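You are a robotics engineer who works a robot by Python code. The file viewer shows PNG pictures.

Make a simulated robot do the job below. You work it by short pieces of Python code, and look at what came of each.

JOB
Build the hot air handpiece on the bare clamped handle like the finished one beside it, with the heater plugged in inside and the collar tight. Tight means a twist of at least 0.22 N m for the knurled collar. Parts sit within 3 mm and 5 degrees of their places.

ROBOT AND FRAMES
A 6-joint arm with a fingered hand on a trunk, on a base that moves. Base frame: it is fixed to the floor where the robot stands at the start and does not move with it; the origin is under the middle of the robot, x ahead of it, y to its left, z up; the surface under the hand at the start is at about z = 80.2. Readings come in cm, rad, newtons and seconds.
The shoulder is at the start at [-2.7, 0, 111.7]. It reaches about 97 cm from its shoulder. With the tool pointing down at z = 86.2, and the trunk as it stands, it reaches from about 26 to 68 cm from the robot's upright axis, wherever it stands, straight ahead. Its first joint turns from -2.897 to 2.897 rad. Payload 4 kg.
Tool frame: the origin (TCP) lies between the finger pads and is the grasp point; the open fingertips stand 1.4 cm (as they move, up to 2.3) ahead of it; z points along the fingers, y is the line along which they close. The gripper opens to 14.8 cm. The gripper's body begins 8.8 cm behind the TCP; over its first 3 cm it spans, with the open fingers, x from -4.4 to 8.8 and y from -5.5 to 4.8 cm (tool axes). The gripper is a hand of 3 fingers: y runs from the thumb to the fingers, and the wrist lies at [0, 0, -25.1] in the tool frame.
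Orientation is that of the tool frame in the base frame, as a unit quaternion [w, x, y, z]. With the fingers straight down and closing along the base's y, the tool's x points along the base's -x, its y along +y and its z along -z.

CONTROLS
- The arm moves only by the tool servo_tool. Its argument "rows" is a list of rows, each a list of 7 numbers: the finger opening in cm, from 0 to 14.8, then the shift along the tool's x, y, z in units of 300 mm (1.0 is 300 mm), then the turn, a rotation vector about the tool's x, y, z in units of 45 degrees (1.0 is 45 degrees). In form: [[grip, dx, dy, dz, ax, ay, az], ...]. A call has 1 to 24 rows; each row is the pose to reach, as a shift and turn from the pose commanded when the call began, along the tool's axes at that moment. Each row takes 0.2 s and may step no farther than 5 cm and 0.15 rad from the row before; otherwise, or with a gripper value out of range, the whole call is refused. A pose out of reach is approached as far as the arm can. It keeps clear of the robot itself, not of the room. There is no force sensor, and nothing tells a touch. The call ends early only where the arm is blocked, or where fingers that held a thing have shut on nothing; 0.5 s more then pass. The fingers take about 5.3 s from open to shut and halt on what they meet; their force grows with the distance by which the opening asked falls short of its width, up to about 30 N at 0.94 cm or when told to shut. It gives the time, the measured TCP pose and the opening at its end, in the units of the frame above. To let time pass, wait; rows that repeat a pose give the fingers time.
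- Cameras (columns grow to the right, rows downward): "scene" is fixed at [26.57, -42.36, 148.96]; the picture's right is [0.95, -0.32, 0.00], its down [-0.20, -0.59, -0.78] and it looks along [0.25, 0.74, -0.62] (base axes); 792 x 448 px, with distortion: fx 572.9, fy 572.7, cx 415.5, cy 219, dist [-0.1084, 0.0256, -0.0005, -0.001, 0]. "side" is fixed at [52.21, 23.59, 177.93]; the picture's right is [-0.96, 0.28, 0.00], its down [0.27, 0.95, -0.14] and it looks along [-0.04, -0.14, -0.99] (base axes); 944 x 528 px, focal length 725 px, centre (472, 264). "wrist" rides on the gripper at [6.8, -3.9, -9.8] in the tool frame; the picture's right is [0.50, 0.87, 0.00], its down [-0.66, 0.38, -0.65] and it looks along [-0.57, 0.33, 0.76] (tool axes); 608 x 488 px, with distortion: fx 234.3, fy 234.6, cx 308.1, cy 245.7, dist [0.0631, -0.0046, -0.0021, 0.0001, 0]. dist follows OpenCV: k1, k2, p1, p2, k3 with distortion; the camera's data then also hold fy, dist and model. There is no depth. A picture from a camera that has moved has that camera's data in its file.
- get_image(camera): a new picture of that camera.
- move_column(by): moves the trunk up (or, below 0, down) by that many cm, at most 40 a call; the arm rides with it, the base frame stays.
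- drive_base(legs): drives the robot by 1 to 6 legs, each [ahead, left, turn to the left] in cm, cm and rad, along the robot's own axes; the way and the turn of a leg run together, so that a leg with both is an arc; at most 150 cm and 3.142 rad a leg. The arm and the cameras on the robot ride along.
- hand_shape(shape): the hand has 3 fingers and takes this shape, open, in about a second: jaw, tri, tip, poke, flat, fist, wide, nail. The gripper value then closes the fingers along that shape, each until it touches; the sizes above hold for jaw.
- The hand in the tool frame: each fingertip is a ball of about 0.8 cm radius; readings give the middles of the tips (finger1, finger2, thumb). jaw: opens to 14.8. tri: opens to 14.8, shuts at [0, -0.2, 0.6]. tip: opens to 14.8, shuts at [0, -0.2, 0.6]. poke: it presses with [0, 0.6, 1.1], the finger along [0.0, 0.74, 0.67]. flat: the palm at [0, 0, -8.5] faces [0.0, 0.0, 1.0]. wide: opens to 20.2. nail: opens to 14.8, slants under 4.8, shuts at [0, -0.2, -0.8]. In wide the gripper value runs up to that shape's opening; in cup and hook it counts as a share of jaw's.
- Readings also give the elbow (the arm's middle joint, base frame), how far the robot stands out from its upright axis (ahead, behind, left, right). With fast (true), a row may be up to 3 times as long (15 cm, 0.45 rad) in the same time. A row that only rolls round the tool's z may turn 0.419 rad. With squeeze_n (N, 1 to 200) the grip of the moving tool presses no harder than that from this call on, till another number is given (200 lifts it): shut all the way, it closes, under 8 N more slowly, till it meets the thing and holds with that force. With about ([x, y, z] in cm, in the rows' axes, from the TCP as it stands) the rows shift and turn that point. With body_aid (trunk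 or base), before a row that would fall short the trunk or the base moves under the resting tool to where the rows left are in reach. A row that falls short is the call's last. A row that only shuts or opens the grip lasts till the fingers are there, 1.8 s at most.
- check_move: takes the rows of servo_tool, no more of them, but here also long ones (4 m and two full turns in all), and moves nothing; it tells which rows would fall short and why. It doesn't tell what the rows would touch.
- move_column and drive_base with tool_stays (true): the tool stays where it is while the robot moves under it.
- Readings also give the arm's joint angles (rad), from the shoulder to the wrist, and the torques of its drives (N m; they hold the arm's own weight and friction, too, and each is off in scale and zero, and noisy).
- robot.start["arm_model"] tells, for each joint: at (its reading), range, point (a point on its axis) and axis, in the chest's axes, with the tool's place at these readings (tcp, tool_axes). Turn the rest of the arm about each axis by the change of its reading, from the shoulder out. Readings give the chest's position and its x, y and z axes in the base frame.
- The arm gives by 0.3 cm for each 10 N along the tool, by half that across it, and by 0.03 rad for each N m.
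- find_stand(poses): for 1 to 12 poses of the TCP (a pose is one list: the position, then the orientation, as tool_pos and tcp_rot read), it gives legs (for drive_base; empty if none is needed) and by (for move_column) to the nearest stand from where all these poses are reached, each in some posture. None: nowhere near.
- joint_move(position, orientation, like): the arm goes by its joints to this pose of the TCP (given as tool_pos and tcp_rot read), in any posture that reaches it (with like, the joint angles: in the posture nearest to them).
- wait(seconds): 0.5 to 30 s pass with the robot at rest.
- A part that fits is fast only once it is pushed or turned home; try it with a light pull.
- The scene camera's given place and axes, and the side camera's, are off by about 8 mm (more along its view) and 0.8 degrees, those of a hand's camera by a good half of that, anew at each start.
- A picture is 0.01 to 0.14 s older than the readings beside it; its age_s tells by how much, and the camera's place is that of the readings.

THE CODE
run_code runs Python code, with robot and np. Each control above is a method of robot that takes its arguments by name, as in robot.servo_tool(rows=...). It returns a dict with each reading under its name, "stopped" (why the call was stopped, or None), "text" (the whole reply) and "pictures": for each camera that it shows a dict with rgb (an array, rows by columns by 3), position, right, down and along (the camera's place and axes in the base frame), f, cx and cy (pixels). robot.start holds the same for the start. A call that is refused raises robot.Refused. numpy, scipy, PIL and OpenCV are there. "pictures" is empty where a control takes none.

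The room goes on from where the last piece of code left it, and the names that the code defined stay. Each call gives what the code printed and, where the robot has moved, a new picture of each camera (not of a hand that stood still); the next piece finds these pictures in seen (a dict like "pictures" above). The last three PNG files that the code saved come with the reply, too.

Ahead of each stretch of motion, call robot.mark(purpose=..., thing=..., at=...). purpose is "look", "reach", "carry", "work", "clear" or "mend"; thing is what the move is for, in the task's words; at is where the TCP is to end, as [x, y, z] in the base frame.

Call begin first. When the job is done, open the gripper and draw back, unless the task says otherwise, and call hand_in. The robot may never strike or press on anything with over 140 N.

Request:
begin()

```text
The code runs in /workdir/runs/start0.
clock: 0.0
tool_pos: [34.42, 3.02, 118.18]
tcp_rot: [0.0, 0.0, 1.0, 0.0]
opening: 14.8
shape: jaw
fingertips: [[7.07, 4.07, 0.59], [-7.05, 4.11, 0.62], [0.02, -8.17, 0.56]]
joint angles: [-0.096, -0.162, 0.0, 1.874, -0.014, 1.288, -1.471]
joint torques: [-0.06, -6.18, 0.41, -8.3, -0.12, -0.03, -0.04]
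elbow: [0.42, -0.39, 149.18]
trunk travel left (down, up): [-26.7, 5.0]
robot x, y, heading: [-0.34, 0.18, -0.001]
stands out: [42.7, 28.3, 34.7, 26.0]
chest position: [-5.7, 0.01, 112.15]
chest axes: [[0.9901, 0.0, -0.1403], [0.0, 1.0, 0.0], [0.1403, 0.0, 0.9901]]
at 0 s; pictures: scene, wrist, side
```

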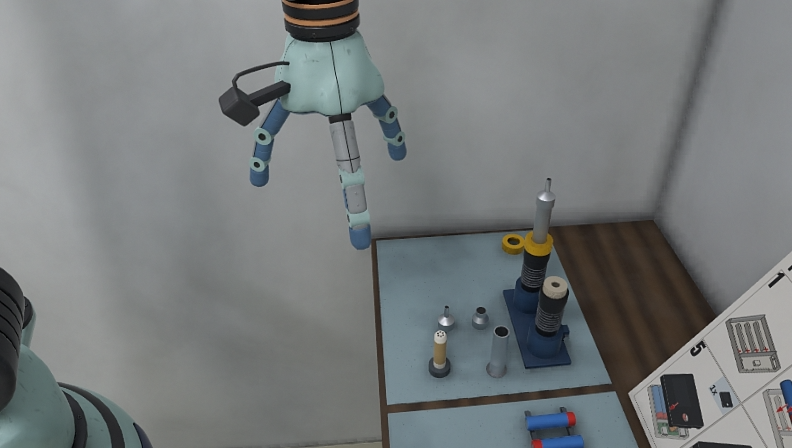

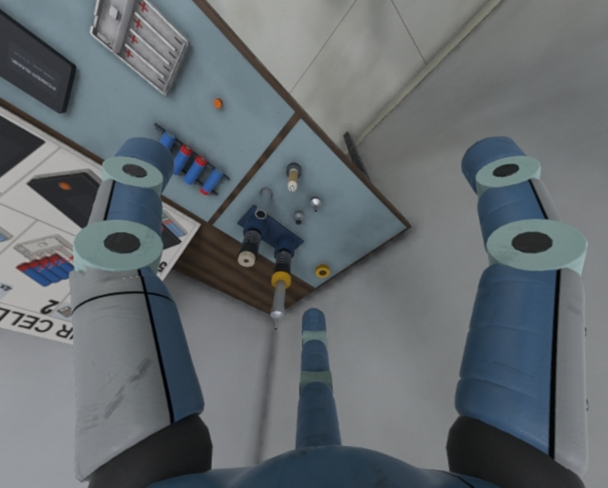

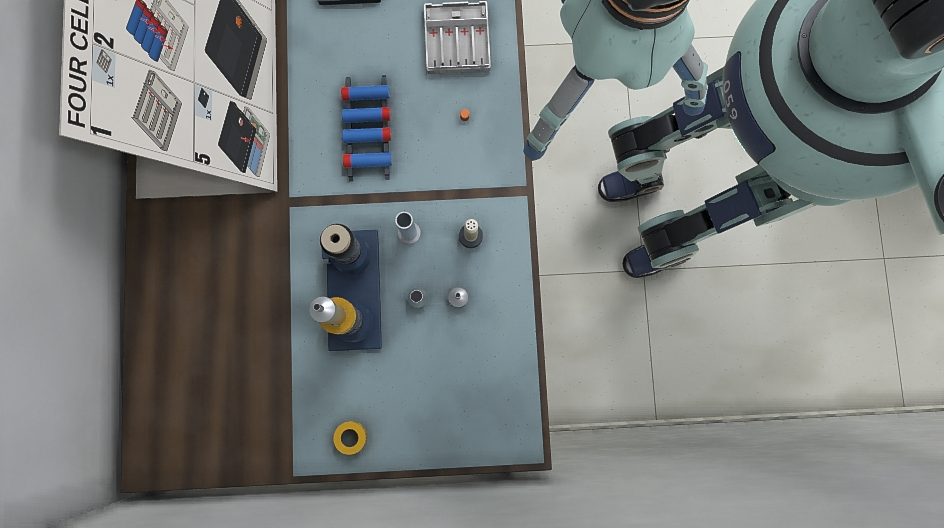

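```python
import cv2, pickle
from PIL import Image
S=robot.start
print(S.keys())
print(S['arm_model'])
P=S['pictures']
for k,v in P.items():
    print(k,{a:b for a,b in v.items() if a!='rgb'})
def crop(img,x0,y0,x1,y1,s,name):
    c=cv2.resize(img[y0:y1,x0:x1],None,fx=s,fy=s,interpolation=cv2.INTER_CUBIC)
    Image.fromarray(c).save(name)
crop(P['scene']['rgb'],400,165,610,395,5,'a.png')
crop(P['side']['rgb'],290,195,510,470,4,'b.png')
crop(P['wrist']['rgb'],210,145,360,340,6,'c.png')
```

```text
dict_keys(['stopped', 'text', 'clock', 'tool_pos', 'tcp_rot', 'opening', 'shape', 'fingertips', 'joint angles', 'joint torques', 'elbow', 'trunk travel left (down, up)', 'robot x, y, heading', 'stands out', 'chest position', 'chest axes', 'pictures', 'arm_model'])
{'at': [-0.09582, -0.16232, 0.0, 1.87518, -0.01396, 1.2884, -1.47201], 'range': [[-2.86234, 2.86234], [-1.46608, 2.05949], [0.0, 0.0], [0.03491, 2.56563], [-2.86234, 2.86234], [-2.00713, 2.00713], [-3.00197, 3.00197]], 'point': [[3.0, 0.0, -16.75], [3.0, 0.0, 0.0], [1.19, -0.17, 11.08], [0.71, -0.22, 37.56], [12.14, 0.88, 39.76], [35.3, 3.1, 36.43], [36.28, 3.1, 29.5]], 'axis': [[0.0, 0.0, -1.0], [-0.0956, 0.9954, 0.0], [0.0, 0.0, 0.0], [-0.0956, 0.9954, 0.0], [0.9854, 0.0946, -0.1415], [-0.0975, 0.9951, -0.0138], [0.1405, 0.0, -0.9901]], 'slides': [False, False, False, False, False, False, False], 'tcp': [38.82, 3.1, 11.61], 'tool_axes': [[-0.9901, 0.0001, -0.1405], [0.0001, 1.0, 0.0001], [0.1405, 0.0, -0.9901]]}
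scene {'position': array([ 26.57, -42.36, 148.96]), 'right': array([ 0.9472, -0.3206,  0.    ]), 'down': array([-0.1994, -0.589 , -0.7832]), 'along': array([ 0.2511,  0.7418, -0.6218]), 'f': 572.9, 'cx': 415.5, 'cy': 219.0, 'fy': 572.7, 'dist': array([-0.1084,  0.0256, -0.0005, -0.001 ,  0.    ]), 'model': 'radial', 'age_s': 0.102}
wrist {'position': array([ 27.67,  -0.89, 127.94]), 'right': array([-4.985e-01,  8.669e-01, -7.000e-04]), 'down': array([0.6555, 0.3774, 0.6541]), 'along': array([ 0.5673,  0.3257, -0.7564]), 'f': 234.3, 'cx': 308.1, 'cy': 245.7, 'fy': 234.6, 'dist': array([ 0.0631, -0.0046, -0.0021,  0.0001,  0.    ]), 'model': 'radial', 'age_s': 0.043}
side {'position': array([ 52.21,  23.59, 177.93]), 'right': array([-0.9615,  0.275 ,  0.    ]), 'down': array([ 0.2721,  0.9515, -0.1433]), 'along': array([-0.0394, -0.1378, -0.9897]), 'f': 725.3, 'cx': 472.0, 'cy': 264.0, 'age_s': 0.049}
at 0 s; pictures: a.png, b.png, c.png
```

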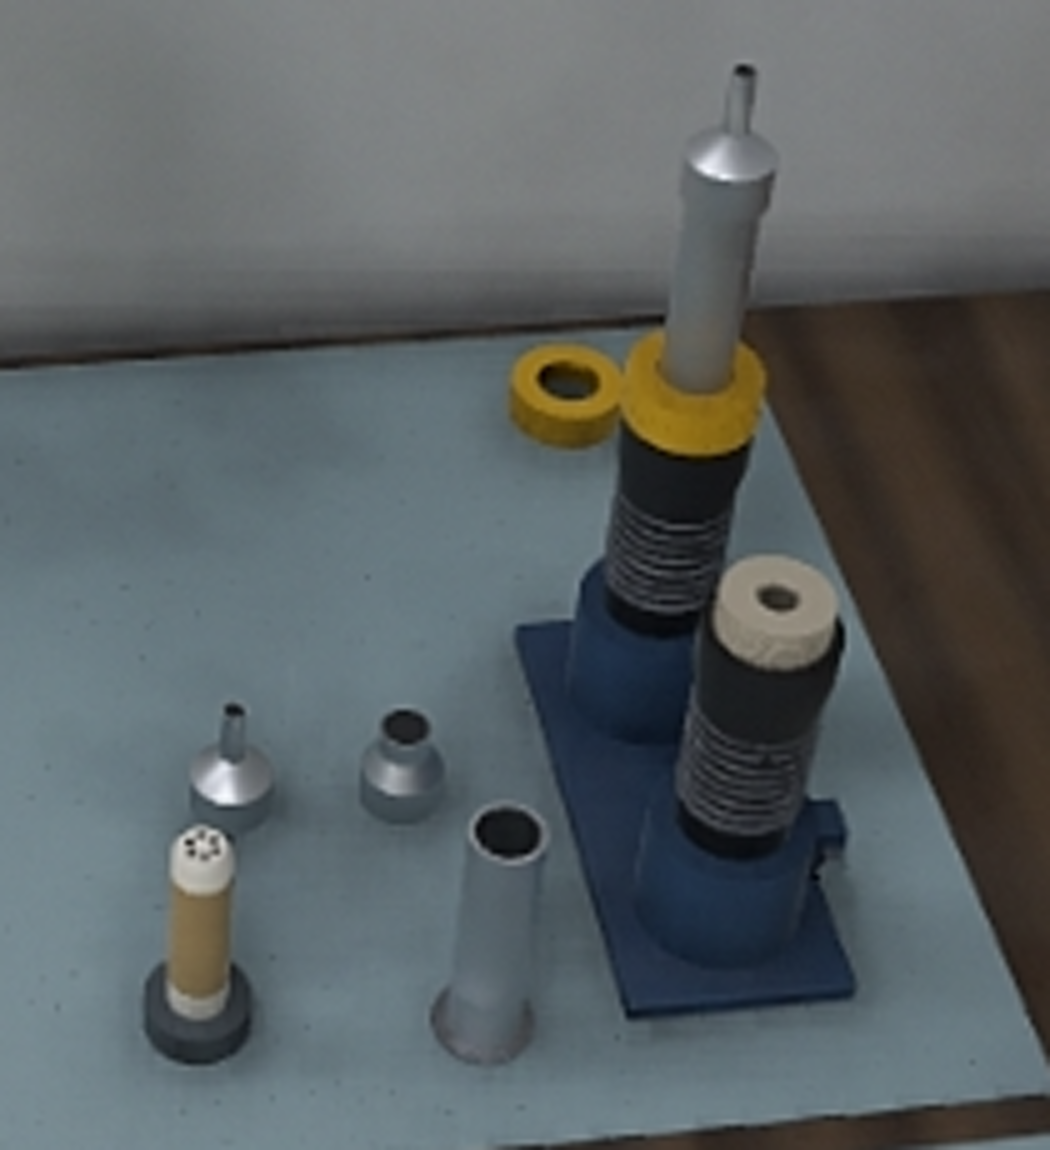

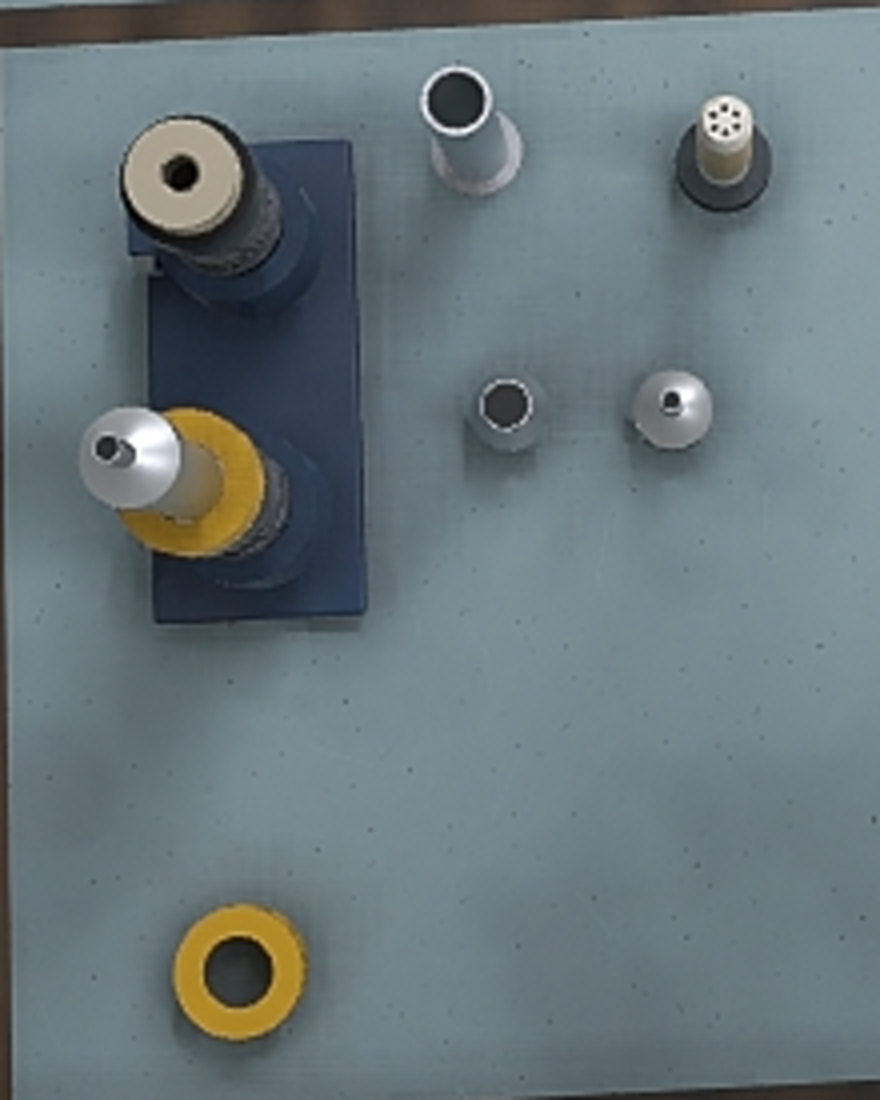

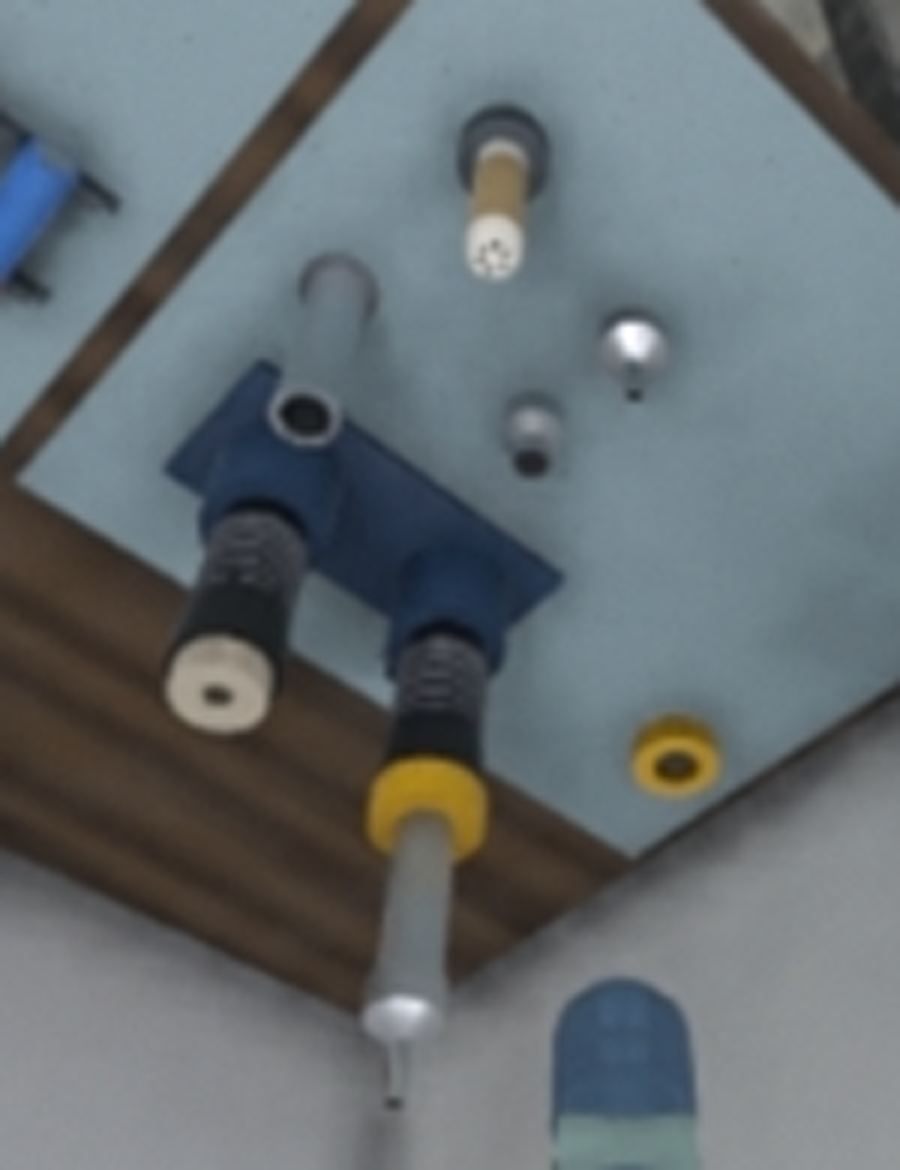

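```python
from scipy.spatial.transform import Rotation as Rot
from scipy.optimize import least_squares
def camR(c):
    R=np.array([c['right'],c['down'],c['along']],float)
    u,s,vt=np.linalg.svd(R); return u@vt
def K_(c): return np.array([[c['f'],0,c['cx']],[0,c.get('fy',c['f']),c['cy']],[0,0,1.]])
def D_(c): return np.array(c.get('dist',np.zeros(5)),float)
def proj(c,X):
    X=np.atleast_2d(np.array(X,float)); Y=(X-c['position'])@camR(c).T
    x=Y[:,0]/Y[:,2]; y=Y[:,1]/Y[:,2]; k1,k2,p1,p2,k3=D_(c); r2=x*x+y*y
    q=1+k1*r2+k2*r2**2+k3*r2**3
    xd=x*q+2*p1*x*y+p2*(r2+2*x*x); yd=y*q+p1*(r2+2*y*y)+2*p2*x*y
    return np.stack([c['f']*xd+c['cx'],c.get('fy',c['f'])*yd+c['cy']],1)
def ray(c,uv):
    p=cv2.undistortPointsIter(np.array([[uv]],float),K_(c),D_(c),None,None,(3,100,1e-9))[0,0]
    d=camR(c).T@np.array([p[0],p[1],1]); return d/np.linalg.norm(d)
def onz(c,uv,z):
    d=ray(c,uv); return c['position']+d*(z-c['position'][2])/d[2]
def tri(obs):
    A=np.zeros((3,3));b=np.zeros(3)
    for c,uv in obs:
        d=ray(c,uv);M=np.eye(3)-np.outer(d,d);A+=M;b+=M@c['position']
    X=np.linalg.solve(A,b)
    return X,[np.round(proj(c,X)[0]-uv,1) for c,uv in obs]
np.set_printoptions(precision=3,suppress=True,linewidth=160)
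def A_(x,y): return (400+(x+.5)/5-.5,165+(y+.5)/5-.5)
def B_(x,y): return (290+(x+.5)/4-.5,195+(y+.5)/4-.5)
def C_(x,y): return (210+(x+.5)/6-.5,145+(y+.5)/6-.5)
pts={'socket':(A_(778,597),B_(180,173),C_(217,694)),
'tube':(A_(507,832),B_(456,99),C_(305,414)),
'heater':(A_(202,845),B_(725,119),C_(494,259)),
'nozN':(A_(234,710),B_(672,400),C_(634,394)),
'nozW':(A_(405,725),B_(505,404),C_(531,462)),
'collar':(A_(568,379),B_(238,972),C_(676,765)),
'fin':(A_(744,71),B_(106,447),C_(392,1103)),
'pl1':(A_(626,1005),B_(351,142),C_(265,362)),
'pl2':(A_(516,627),B_(366,611),C_(563,577)),
}
for k,v in pts.items():
    print(k,*tri([(P['scene'],v[0]),(P['side'],v[1]),(P['wrist'],v[2])]))
im=[robot.get_image(camera='side')['pictures']['side']['rgb'] for i in range(2)]
print(np.abs(im[0].astype(float)-im[1]).mean(), np.abs(im[0].astype(float)-P['side']['rgb']).mean())
```

```text
socket [63.346  4.593 93.147] [array([ 2.9, -2.1]), array([3.2, 1.7]), array([-1. , -1.4])]
tube [55.084  3.462 87.618] [array([ 2.8, -1.8]), array([3. , 1.9]), array([-1.2, -1.5])]
heater [47.068  6.349 87.049] [array([ 2.6, -2.4]), array([2.7, 2.1]), array([-1.7, -2.3])]
nozN [51.11  14.077 83.269] [array([ 2.2, -2.1]), array([2.5, 1.5]), array([-1.2, -1.7])]
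nozW [56.401 12.591 82.196] [array([ 2.5, -1.9]), array([2.9, 1.5]), array([-1. , -1.4])]
collar [69.853 27.941 80.435] [array([ 2. , -1.8]), array([2.7, 1. ]), array([-0.6, -1.1])]
fin [ 65.293  13.468 104.727] [array([ 2.9, -2.9]), array([3.9, 1.3]), array([-0.9, -2. ])]
pl1 [59.23   2.133 79.541] [array([ 2.5, -1.4]), array([2.9, 1.9]), array([-1.2, -1.1])]
pl2 [62.917 17.68  79.471] [array([ 2. , -1.5]), array([2.5, 1.1]), array([-0.7, -1. ])]
0.8366316769388803 0.8370750674114021
at 0 s; pictures: none, as the robot has not moved
```

```python
def grab(cam,n=8):
    rs=[robot.get_image(camera=cam) for i in range(n)]
    c=dict(rs[-1]['pictures'][cam]); c['img']=np.mean([r['pictures'][cam]['rgb'].astype(np.float32) for r in rs],0)
    c['rgb']=np.clip(c['img']+.5,0,255).astype(np.uint8)
    c['read']={k:v for k,v in rs[-1].items() if k not in('pictures','text')}
    return c
V={}
V[0]={k:grab(k,10) for k in ('scene','side','wrist')}
print(V[0]['wrist']['read'])
def crop(img,x0,y0,x1,y1,s,name=None,g=1.0):
    c=cv2.resize(np.asarray(img[y0:y1,x0:x1],np.float32),None,fx=s,fy=s,interpolation=cv2.INTER_CUBIC)
    c=np.clip(255*(np.clip(c,0,255)/255)**g,0,255).astype(np.uint8)
    if name: Image.fromarray(c).save(name)
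    return c
crop(V[0]['scene']['img'],420,295,520,385,11,'a.png',.7)
crop(V[0]['scene']['img'],495,170,585,310,8,'b.png',.7)
crop(V[0]['scene']['img'],205,0,425,260,4,'c.png',.8)
c=P['side']
for n,uv,z in [('tab1',(551,469),80),('tab2',(523,0),80),('tab3',(117,493),80),('wall1',(552,431),0),('wall2',(943,411),0),('foot',(600,190),2),('foot2',(624,264),2),('chest',(722,100),110),('board',(277,191),80.2)]:
    print(n,onz(c,uv,z))
```

```text
{'stopped': None, 'taken': ''}
tab1 [45.821 38.905 80.   ]
tab2 [ 30.686 -24.962  80.   ]
tab3 [101.141  26.245  80.   ]
wall1 [37.805 43.012  0.   ]
wall2 [-54.089  64.394  -0.   ]
foot [  9.476 -10.032   2.   ]
foot2 [9.388 9.34  2.   ]
chest [ 21.531   5.27  110.   ]
board [71.42  -7.223 80.2  ]
at 0 s; pictures: a.png, b.png, c.png
```

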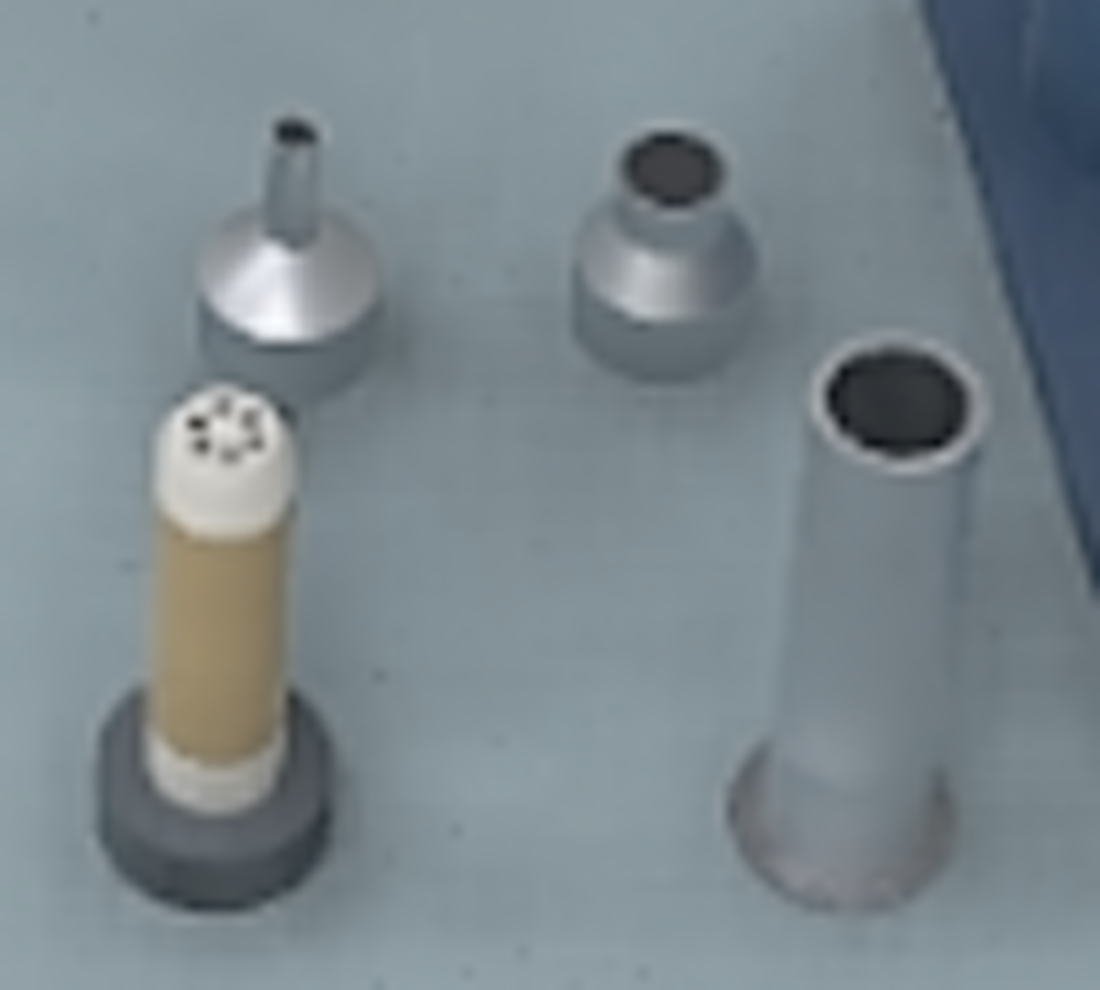

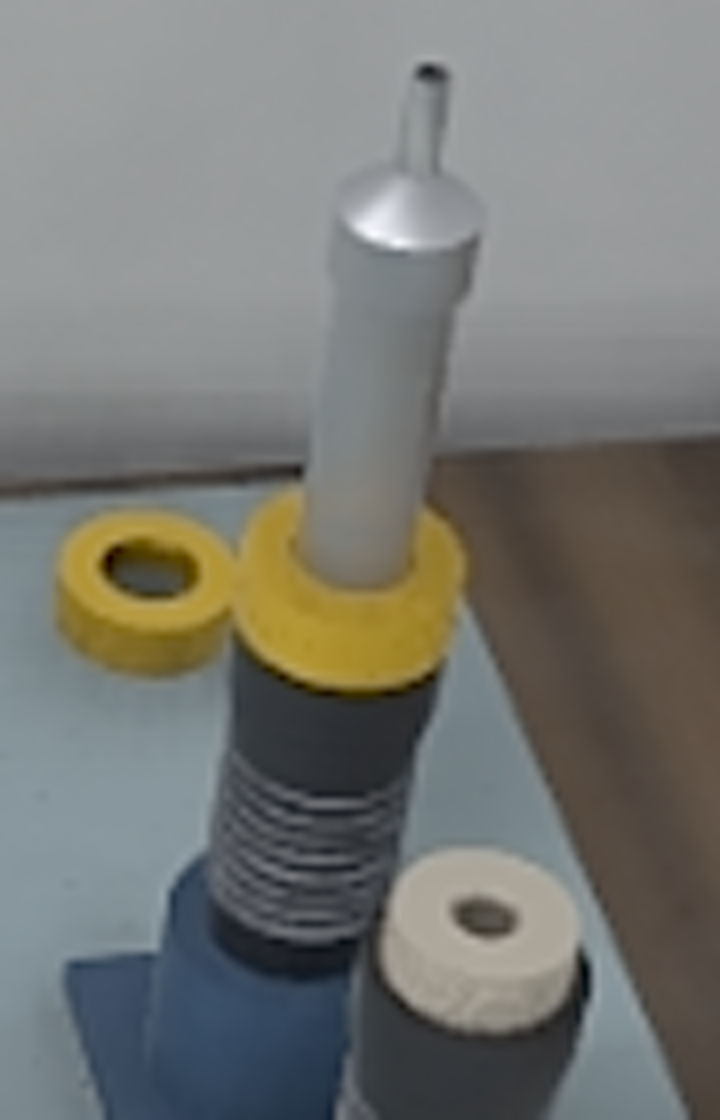

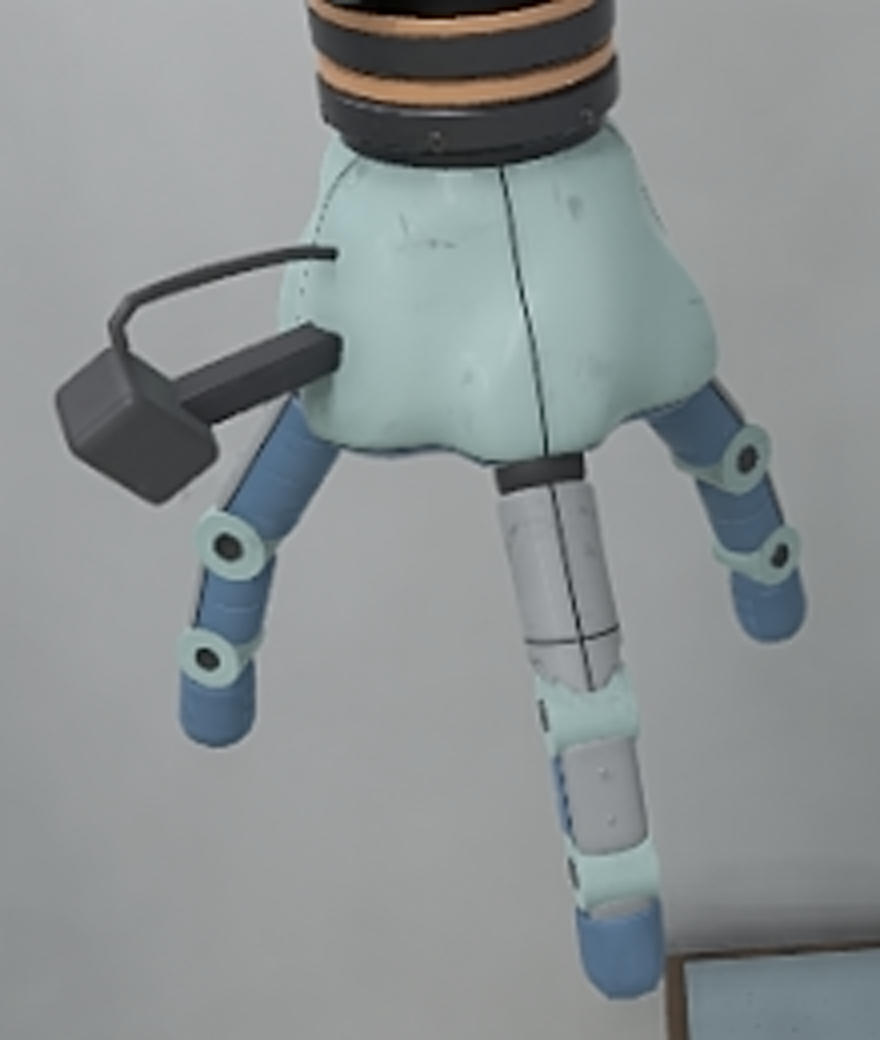

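```python
def Rz(deg): return Rot.from_euler('z',deg,degrees=True).as_matrix()
R0=np.diag([-1.,1,-1])
def quat(R):
    q=Rot.from_matrix(R).as_quat(); return [float(q[3]),float(q[0]),float(q[1]),float(q[2])]
def fromq(q): return Rot.from_quat([q[1],q[2],q[3],q[0]]).as_matrix()
poses=[[47,6.3,86]+quat(R0),[55,3.5,87]+quat(R0),[51,14,82]+quat(R0),[69.9,28,82]+quat(R0),[69.9,28,100]+quat(R0),[63.3,4.6,112]+quat(R0),[63.3,4.6,94]+quat(R0),[63.3,4.6,94]+quat(Rz(80)@R0),[63.3,4.6,94]+quat(Rz(-95)@R0),[58,20,108]+quat(R0)]
r=robot.find_stand(poses=poses);print(r['text'])
crop(V[0]['side']['img'],305,205,435,345,8,'a.png',.7)
crop(V[0]['side']['img'],500,0,944,300,3,'b.png',.9)
crop(V[0]['wrist']['img'],0,0,608,488,2,'c.png',.8)
```

```text
legs: [[22.5, 0.0, 0.0]]
by: 0.0
at 0 s; pictures: scene, wrist, side, a.png, b.png, c.png
```

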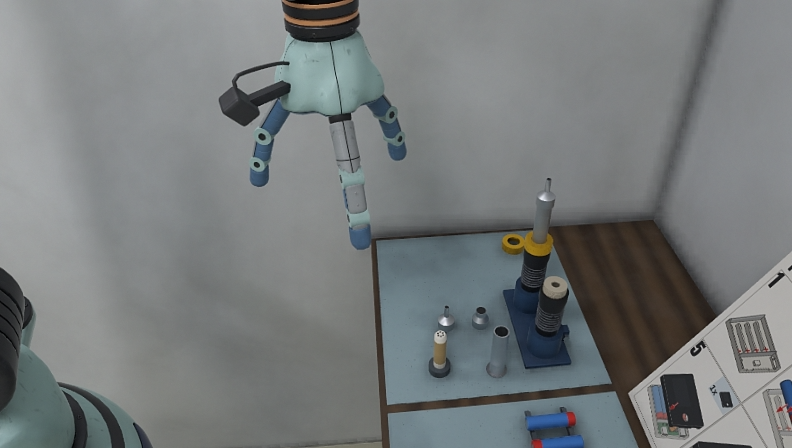

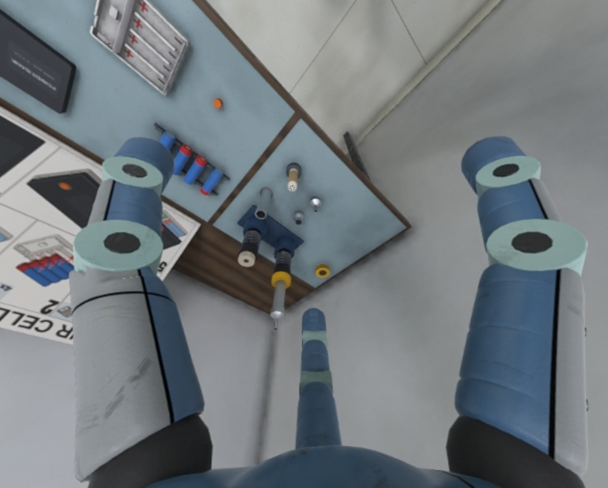

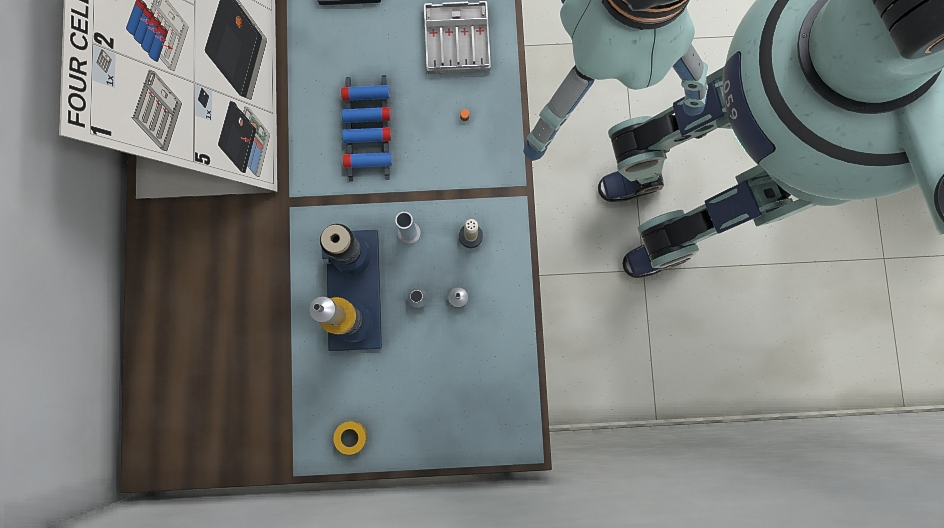

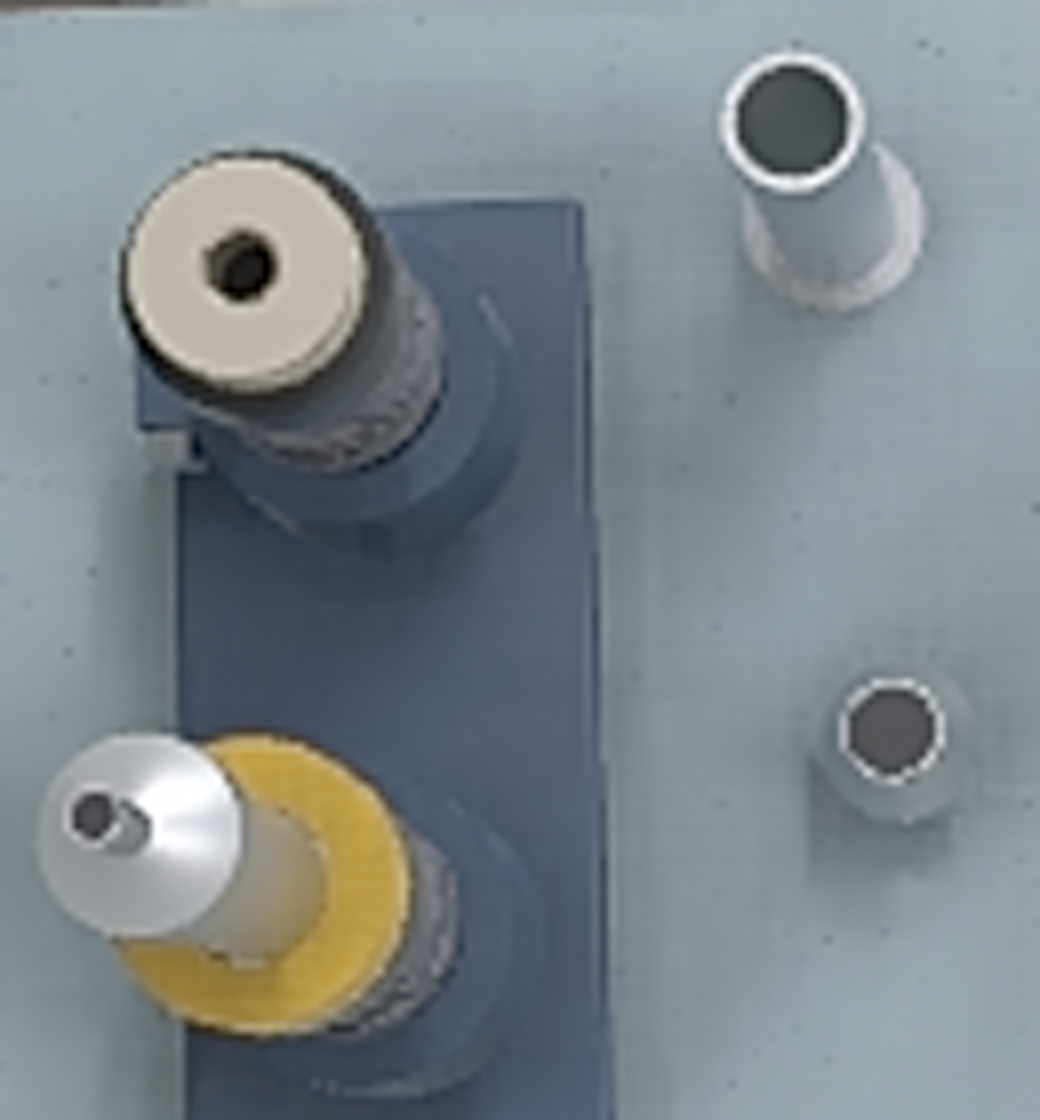

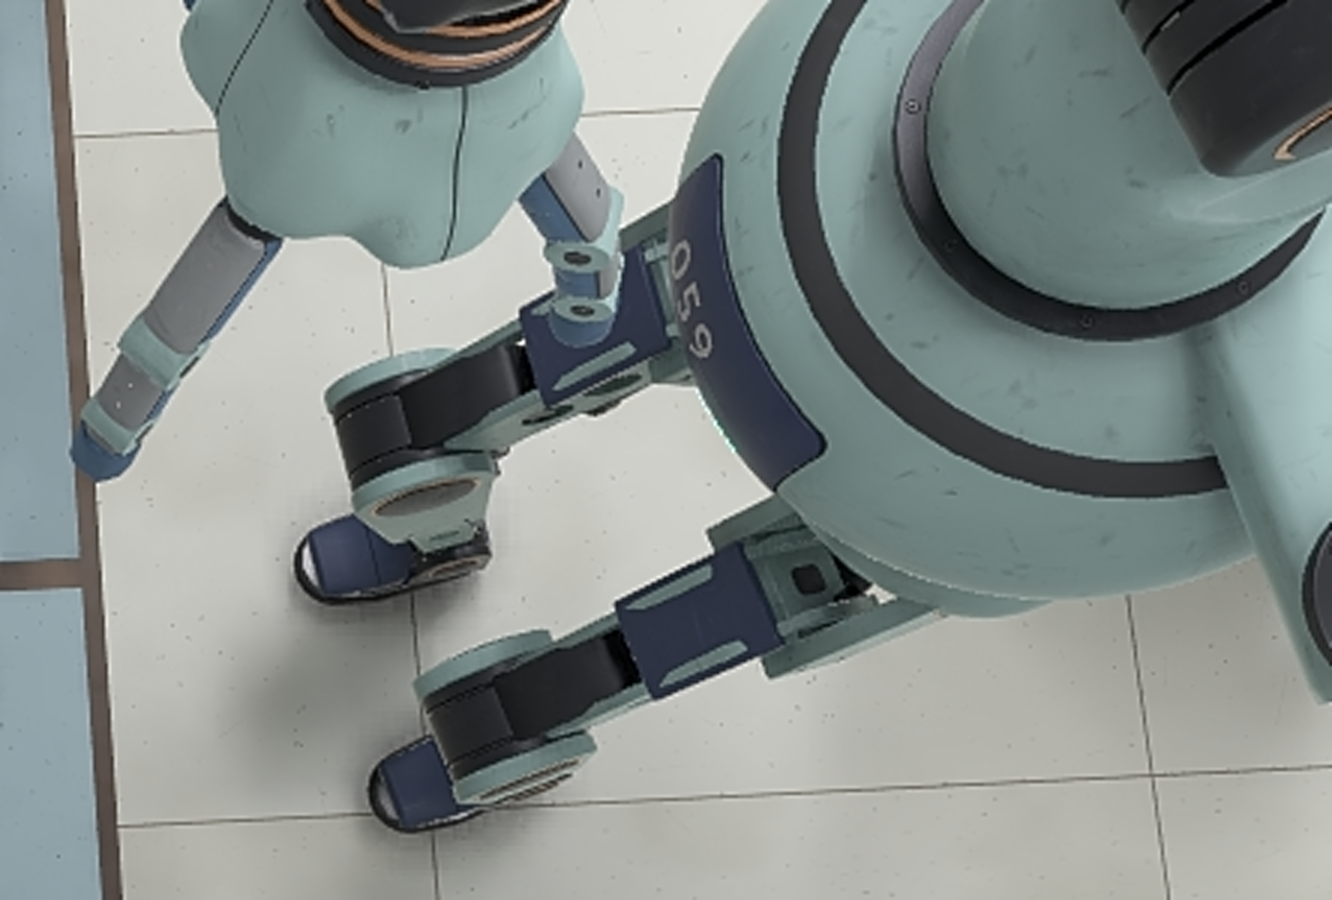

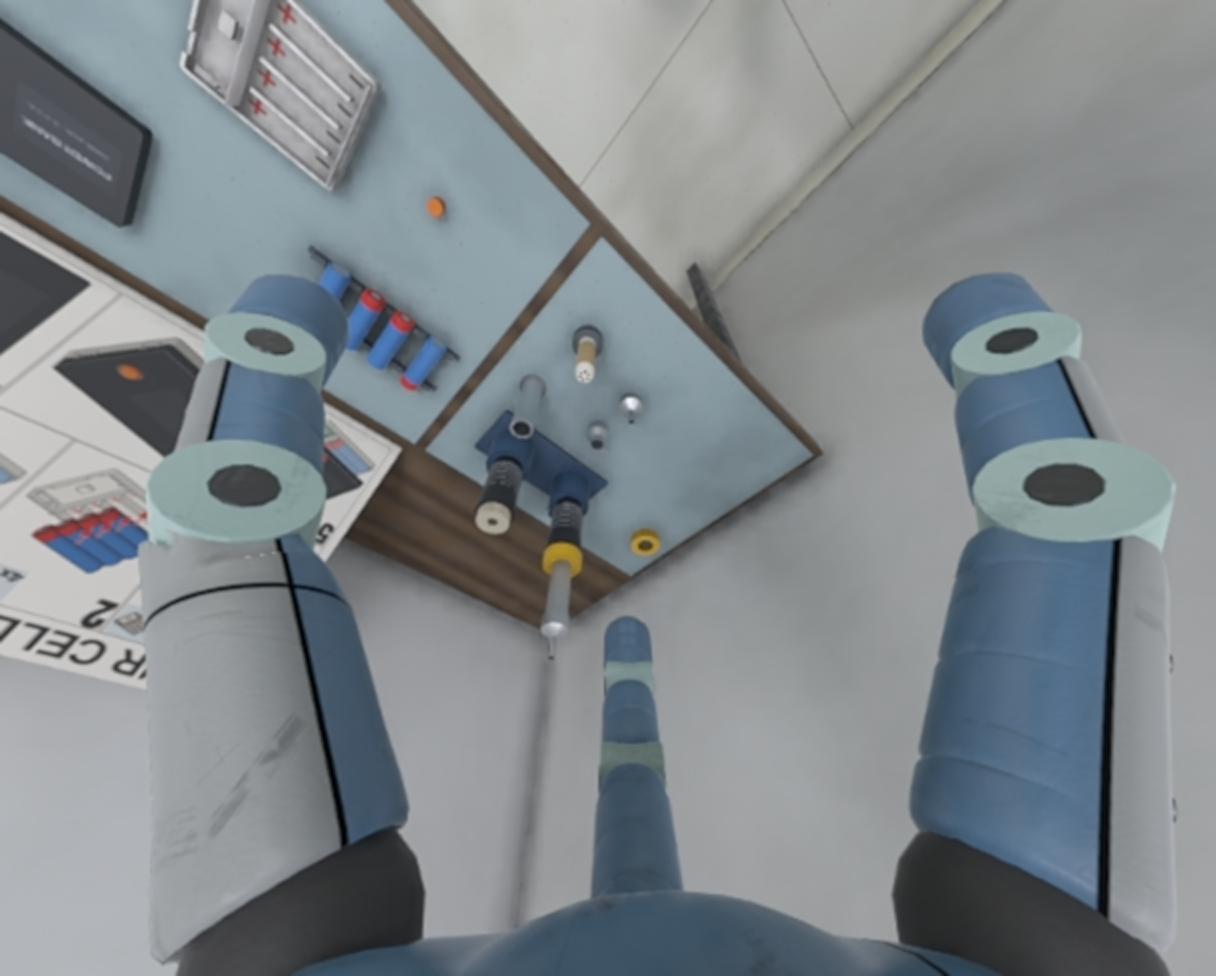

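```python
LOG=[]
def show(r):
    LOG.append(r)
    print({k:r[k] for k in ('stopped','clock','tool_pos','tcp_rot','opening','fingertips','joint angles','joint torques') if k in r})
V[0]['r']=robot.start
robot.mark(purpose='reach',thing='heater',at=[46.4,6.0,118.2])
r=robot.drive_base(legs=[[12,3,0]]);print(r['text']);LOG.append(r)
def snap(i,r,n=6):
    V[i]={k:grab(k,n) for k in ('scene','side','wrist')};V[i]['r']=r
snap(1,r)
```

```text
clock: 1.6
tool_pos: [46.29, 6.15, 118.17]
tcp_rot: [0.0, 0.0, 1.0, 0.0]
opening: 14.8
shape: jaw
fingertips: [[7.07, 4.07, 0.59], [-7.05, 4.11, 0.62], [0.02, -8.17, 0.56]]
joint angles: [-0.096, -0.162, 0.0, 1.874, -0.014, 1.288, -1.471]
joint torques: [-0.08, -6.28, 0.48, -8.2, -0.17, 0.02, 0.0]
elbow: [11.89, 2.98, 149.07]
trunk travel left (down, up): [-26.7, 5.0]
robot x, y, heading: [11.88, 3.55, -0.002]
stands out: [42.8, 28.3, 34.7, 26.0]
chest position: [6.15, 2.98, 112.14]
chest axes: [[0.99, -0.0001, -0.1411], [0.0001, 1.0, -0.0003], [0.1411, 0.0003, 0.99]]
at 2 s; pictures: scene, wrist, side
```

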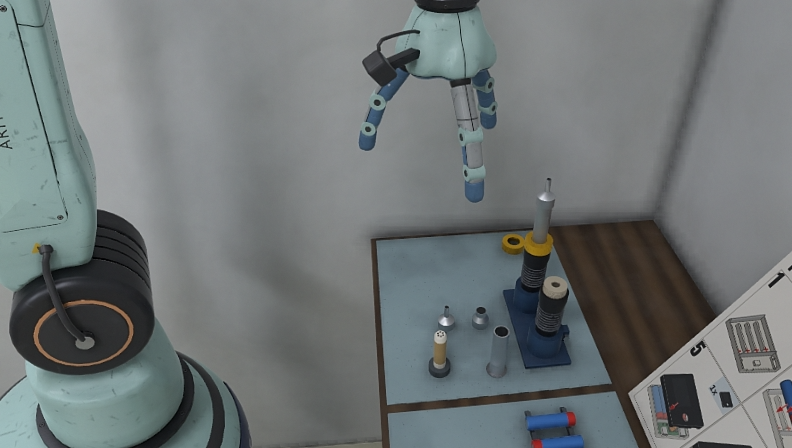

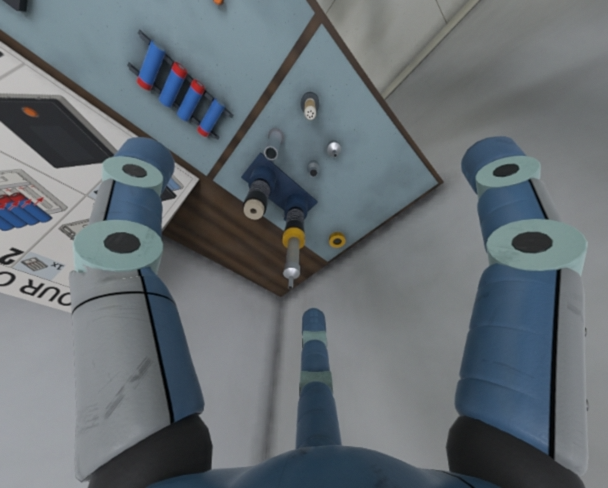

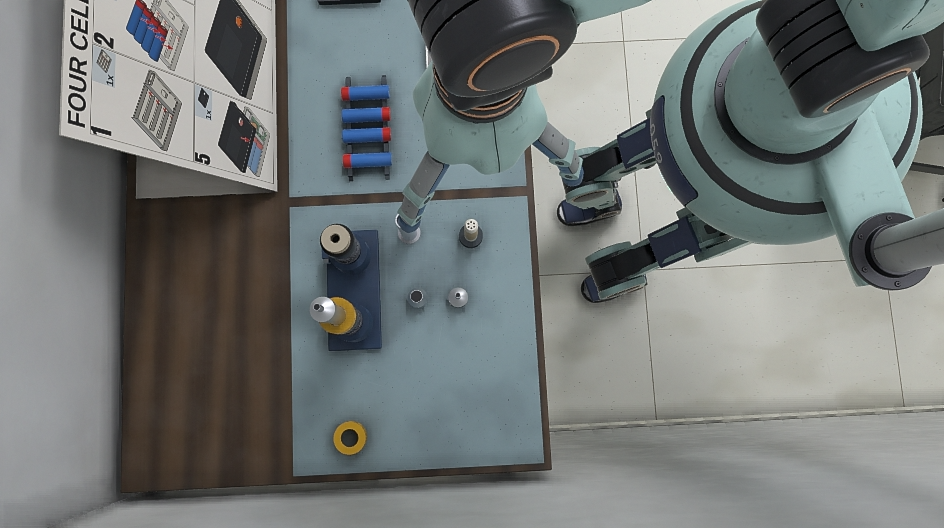

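```python
from scipy.ndimage import map_coordinates
from scipy.sparse import lil_matrix
# nominal wrist mount in the tool frame
w0=V[0]['wrist']
for i in (0,1):
    c=V[i]['wrist'];print(R0.T@(c['position']-np.array(V[i]['r']['tool_pos'])), np.round(camR(c)@R0,4).tolist())
CM_p=np.array([6.76,-3.90,-9.76]); al=np.array([-0.6541*np.cos(np.pi/6),0.6541*.5,0.7564]); ri=np.array([.5,np.cos(np.pi/6),0]); CM_R=np.array([ri,np.cross(al,ri),al])
CM_R=camR({'right':CM_R[0],'down':CM_R[1],'along':CM_R[2]})
print(CM_R)
X={};PR={}
def addp(n,v,s=None,m=None):
    X[n]=np.atleast_1d(np.array(v,float))
    if s is not None: PR[n]=(X[n].copy() if m is None else np.array(m,float),np.ones(len(X[n]))*s)
    elif n in PR: del PR[n]
d2=np.pi/180
addp('scene',np.zeros(6),np.array([.6,.6,1.2,.6*d2,.6*d2,.6*d2]))
addp('side',np.zeros(6),np.array([.6,.6,1.2,.6*d2,.6*d2,.6*d2]))
addp('wrist',np.zeros(6),np.array([.35,.35,.5,.35*d2,.35*d2,.35*d2]))
def addview(i):
    addp('v%d'%i,np.zeros(6),np.array([.04,.04,.04,.0015,.0015,.0015]))
    V[i]['Rt']=camR(V[i]['wrist']).T@CM_R
    V[i]['pt']=V[i]['wrist']['position']-V[i]['Rt']@CM_p
def rv(v): return cv2.Rodrigues(np.array(v,float))[0]
def toolpose(X,i):
    d=X['v%d'%i]; return V[i]['pt']+d[:3], rv(d[3:])@V[i]['Rt']
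NR={k:camR(P[k]) for k in('scene','side')}
def campose(X,i,k):
    d=X[k]
    if k=='wrist':
        p,R=toolpose(X,i); return p+R@(CM_p+CM_R.T@d[:3]), rv(d[3:])@CM_R@R.T
    return P[k]['position']+NR[k].T@d[:3], rv(d[3:])@NR[k]
def cam(i,k):
    p,R=campose(X,i,k); c=dict(V[i][k]); c.update(position=p,right=R[0],down=R[1],along=R[2]); return c
def und(k,uv):
    uv=np.array(uv,float).reshape(-1,1,2)
    p=cv2.undistortPointsIter(uv,K_(P[k]),D_(P[k]),None,None,(3,100,1e-9))[:,0]
    return np.c_[p,np.ones(len(p))]
class Tr(dict):
    def __init__(s,d): super().__init__(d); s.u=set()
    def __getitem__(s,k): s.u.add(k); return dict.__getitem__(s,k)
OBS={}
def solve(OBS=OBS,fixed=(),only=None,it=8,verbose=True):
    global COV,IDX
    dep={}
    for n,f in OBS.items():
        t=Tr(X);f(t);dep[n]=[k for k in t.u if k not in fixed and (only is None or k in only)]
    names=sorted(set(sum(dep.values(),[]))); IDX={};N=0
    for n in names: IDX[n]=np.arange(N,N+len(X[n]));N+=len(X[n])
    for _ in range(it):
        H=np.eye(N)*1e-3;g=np.zeros(N);cost=0;cnt=0
        for n,f in OBS.items():
            if not dep[n]: continue
            r0,s=f(X);J=[];ii=[]
            for k in dep[n]:
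                for j in range(len(X[k])):
                    X[k][j]+=1e-5;J.append((f(X)[0]-r0)/1e-5);X[k][j]-=1e-5;ii.append(IDX[k][j])
            J=np.array(J).T;w=1/(1+(r0/getattr(f,'c',0.5))**2)/s**2
            H[np.ix_(ii,ii)]+=J.T@(J*w[:,None]);g[ii]+=J.T@(w*r0);cost+=np.sum(w*r0**2);cnt+=len(r0)
        for n in names:
            if n in PR:
                m,s=PR[n];H[IDX[n],IDX[n]]+=1/s**2;g[IDX[n]]+=(X[n]-m)/s**2
        dx=-np.linalg.solve(H,g)
        for n in names: X[n]+=dx[IDX[n]]
    COV=np.linalg.inv(H)
    if verbose: print('cost',round(cost,1),cnt,'last step',np.abs(dx).max().round(4))
def sd(n): return np.sqrt(np.diag(COV)[IDX[n]])
def ptobs(i,k,fn,uv,s=.5):
    q=und(k,uv)[0];fl=P[k]['f']
    def f(X):
        p,R=campose(X,i,k);Y=R@(fn(X)-p);return (Y[:2]/Y[2]-q[:2])*fl,s
    f.c=5*s
    return f
addview(0);addview(1)
for n,v in pts.items():
    addp('p_'+n,tri([(P['scene'],v[0]),(P['side'],v[1]),(P['wrist'],v[2])])[0])
    for k,uv in zip(('scene','side','wrist'),v):
        OBS['pt',0,k,n]=ptobs(0,k,lambda X,n=n:X['p_'+n],uv)
def tipfn(i,j):
    t=np.array(V[i]['r']['fingertips'][j])
    def fn(X):
        p,R=toolpose(X,i);return p+R@t
    return fn
for i,k,j,uv in [(0,'scene',0,(259,177)),(0,'scene',1,(397.5,151.5)),(0,'scene',2,(360,239)),(0,'side',1,(534,150)),(1,'scene',0,(366,142.5)),(1,'scene',1,(488.5,121.5)),(1,'scene',2,(474.5,193)),(1,'side',1,(406,221))]:
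    OBS['tip',i,k,j]=ptobs(i,k,tipfn(i,j),uv,1.5)
solve()
for n in X: print(n,X[n],sd(n))
for n,f in OBS.items(): print(n,f(X)[0])
```

```text
[ 6.75 -3.91 -9.76] [[0.4985, 0.8669, 0.0007], [-0.6555, 0.3774, -0.6541], [-0.5673, 0.3257, 0.7564]]
[ 6.91 -3.93 -9.79] [[0.4988, 0.8667, -0.0008], [-0.6566, 0.3772, -0.6531], [-0.5657, 0.3263, 0.7573]]
[[ 0.5    0.866 -0.   ]
 [-0.655  0.378 -0.654]
 [-0.566  0.327  0.756]]
cost 8.9 70 last step 0.0
scene [ 0.245 -0.497  0.98  -0.003  0.002 -0.003] [0.264 0.294 0.357 0.005 0.004 0.004]
side [ 0.412 -0.294  1.62  -0.    -0.004 -0.002] [0.317 0.373 0.503 0.006 0.005 0.005]
wrist [-0.23  -0.293  0.046  0.001 -0.     0.003] [0.193 0.211 0.226 0.005 0.004 0.004]
v0 [-0.008  0.014  0.007  0.    -0.     0.   ] [0.038 0.039 0.039 0.001 0.001 0.001]
v1 [ 0.009 -0.015 -0.007 -0.    -0.    -0.   ] [0.039 0.039 0.039 0.001 0.001 0.001]
p_socket [62.423  4.512 94.157] [0.212 0.171 0.292]
p_tube [54.37   3.424 88.838] [0.193 0.178 0.333]
p_heater [46.579  6.224 88.278] [0.168 0.179 0.334]
p_nozN [50.514 13.756 84.59 ] [0.199 0.215 0.397]
p_nozW [55.655 12.302 83.564] [0.225 0.219 0.416]
p_collar [68.739 27.22  81.848] [0.34  0.33  0.524]
p_fin [ 64.411  13.162 105.348] [0.19  0.155 0.223]
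p_pl1 [58.364  2.12  81.064] [0.249 0.211 0.441]
p_pl2 [61.977 17.258 80.94 ] [0.279 0.259 0.479]
('pt', 0, 'scene', 'socket') [-0.089  0.01 ]
('pt', 0, 'side', 'socket') [-0.092 -0.036]
('pt', 0, 'wrist', 'socket') [ 0.045 -0.002]
('pt', 0, 'scene', 'tube') [0.036 0.069]
('pt', 0, 'side', 'tube') [ 0.072 -0.004]
('pt', 0, 'wrist', 'tube') [0.016 0.132]
('pt', 0, 'scene', 'heater') [ 0.035 -0.258]
('pt', 0, 'side', 'heater') [-0.016  0.15 ]
('pt', 0, 'wrist', 'heater') [-0.277 -0.441]
('pt', 0, 'scene', 'nozN') [-0.103 -0.035]
('pt', 0, 'side', 'nozN') [-0.139 -0.028]
('pt', 0, 'wrist', 'nozN') [ 0.063 -0.074]
('pt', 0, 'scene', 'nozW') [0.165 0.044]
('pt', 0, 'side', 'nozW') [0.145 0.001]
('pt', 0, 'wrist', 'nozW') [0.047 0.086]
('pt', 0, 'scene', 'collar') [0.037 0.066]
('pt', 0, 'side', 'collar') [ 0.03  -0.005]
('pt', 0, 'wrist', 'collar') [0.055 0.113]
('pt', 0, 'scene', 'fin') [ 0.02  -0.235]
('pt', 0, 'side', 'fin') [-0.031 -0.018]
('pt', 0, 'wrist', 'fin') [-0.028 -0.313]
('pt', 0, 'scene', 'pl1') [-0.038  0.109]
('pt', 0, 'side', 'pl1') [0.11  0.068]
('pt', 0, 'wrist', 'pl1') [-0.172  0.253]
('pt', 0, 'scene', 'pl2') [-0.18   0.198]
('pt', 0, 'side', 'pl2') [-0.147 -0.09 ]
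('pt', 0, 'wrist', 'pl2') [0.243 0.332]
('tip', 0, 'scene', 0) [0.298 0.72 ]
('tip', 0, 'scene', 1) [-0.137  0.901]
('tip', 0, 'scene', 2) [0.194 0.244]
('tip', 0, 'side', 1) [-1.188 -1.021]
('tip', 1, 'scene', 0) [ 1.056 -0.834]
('tip', 1, 'scene', 1) [-0.021 -0.381]
('tip', 1, 'scene', 2) [-0.504 -0.456]
('tip', 1, 'side', 1) [1.992 0.659]
at 2 s; pictures: none, as the robot has not moved
```

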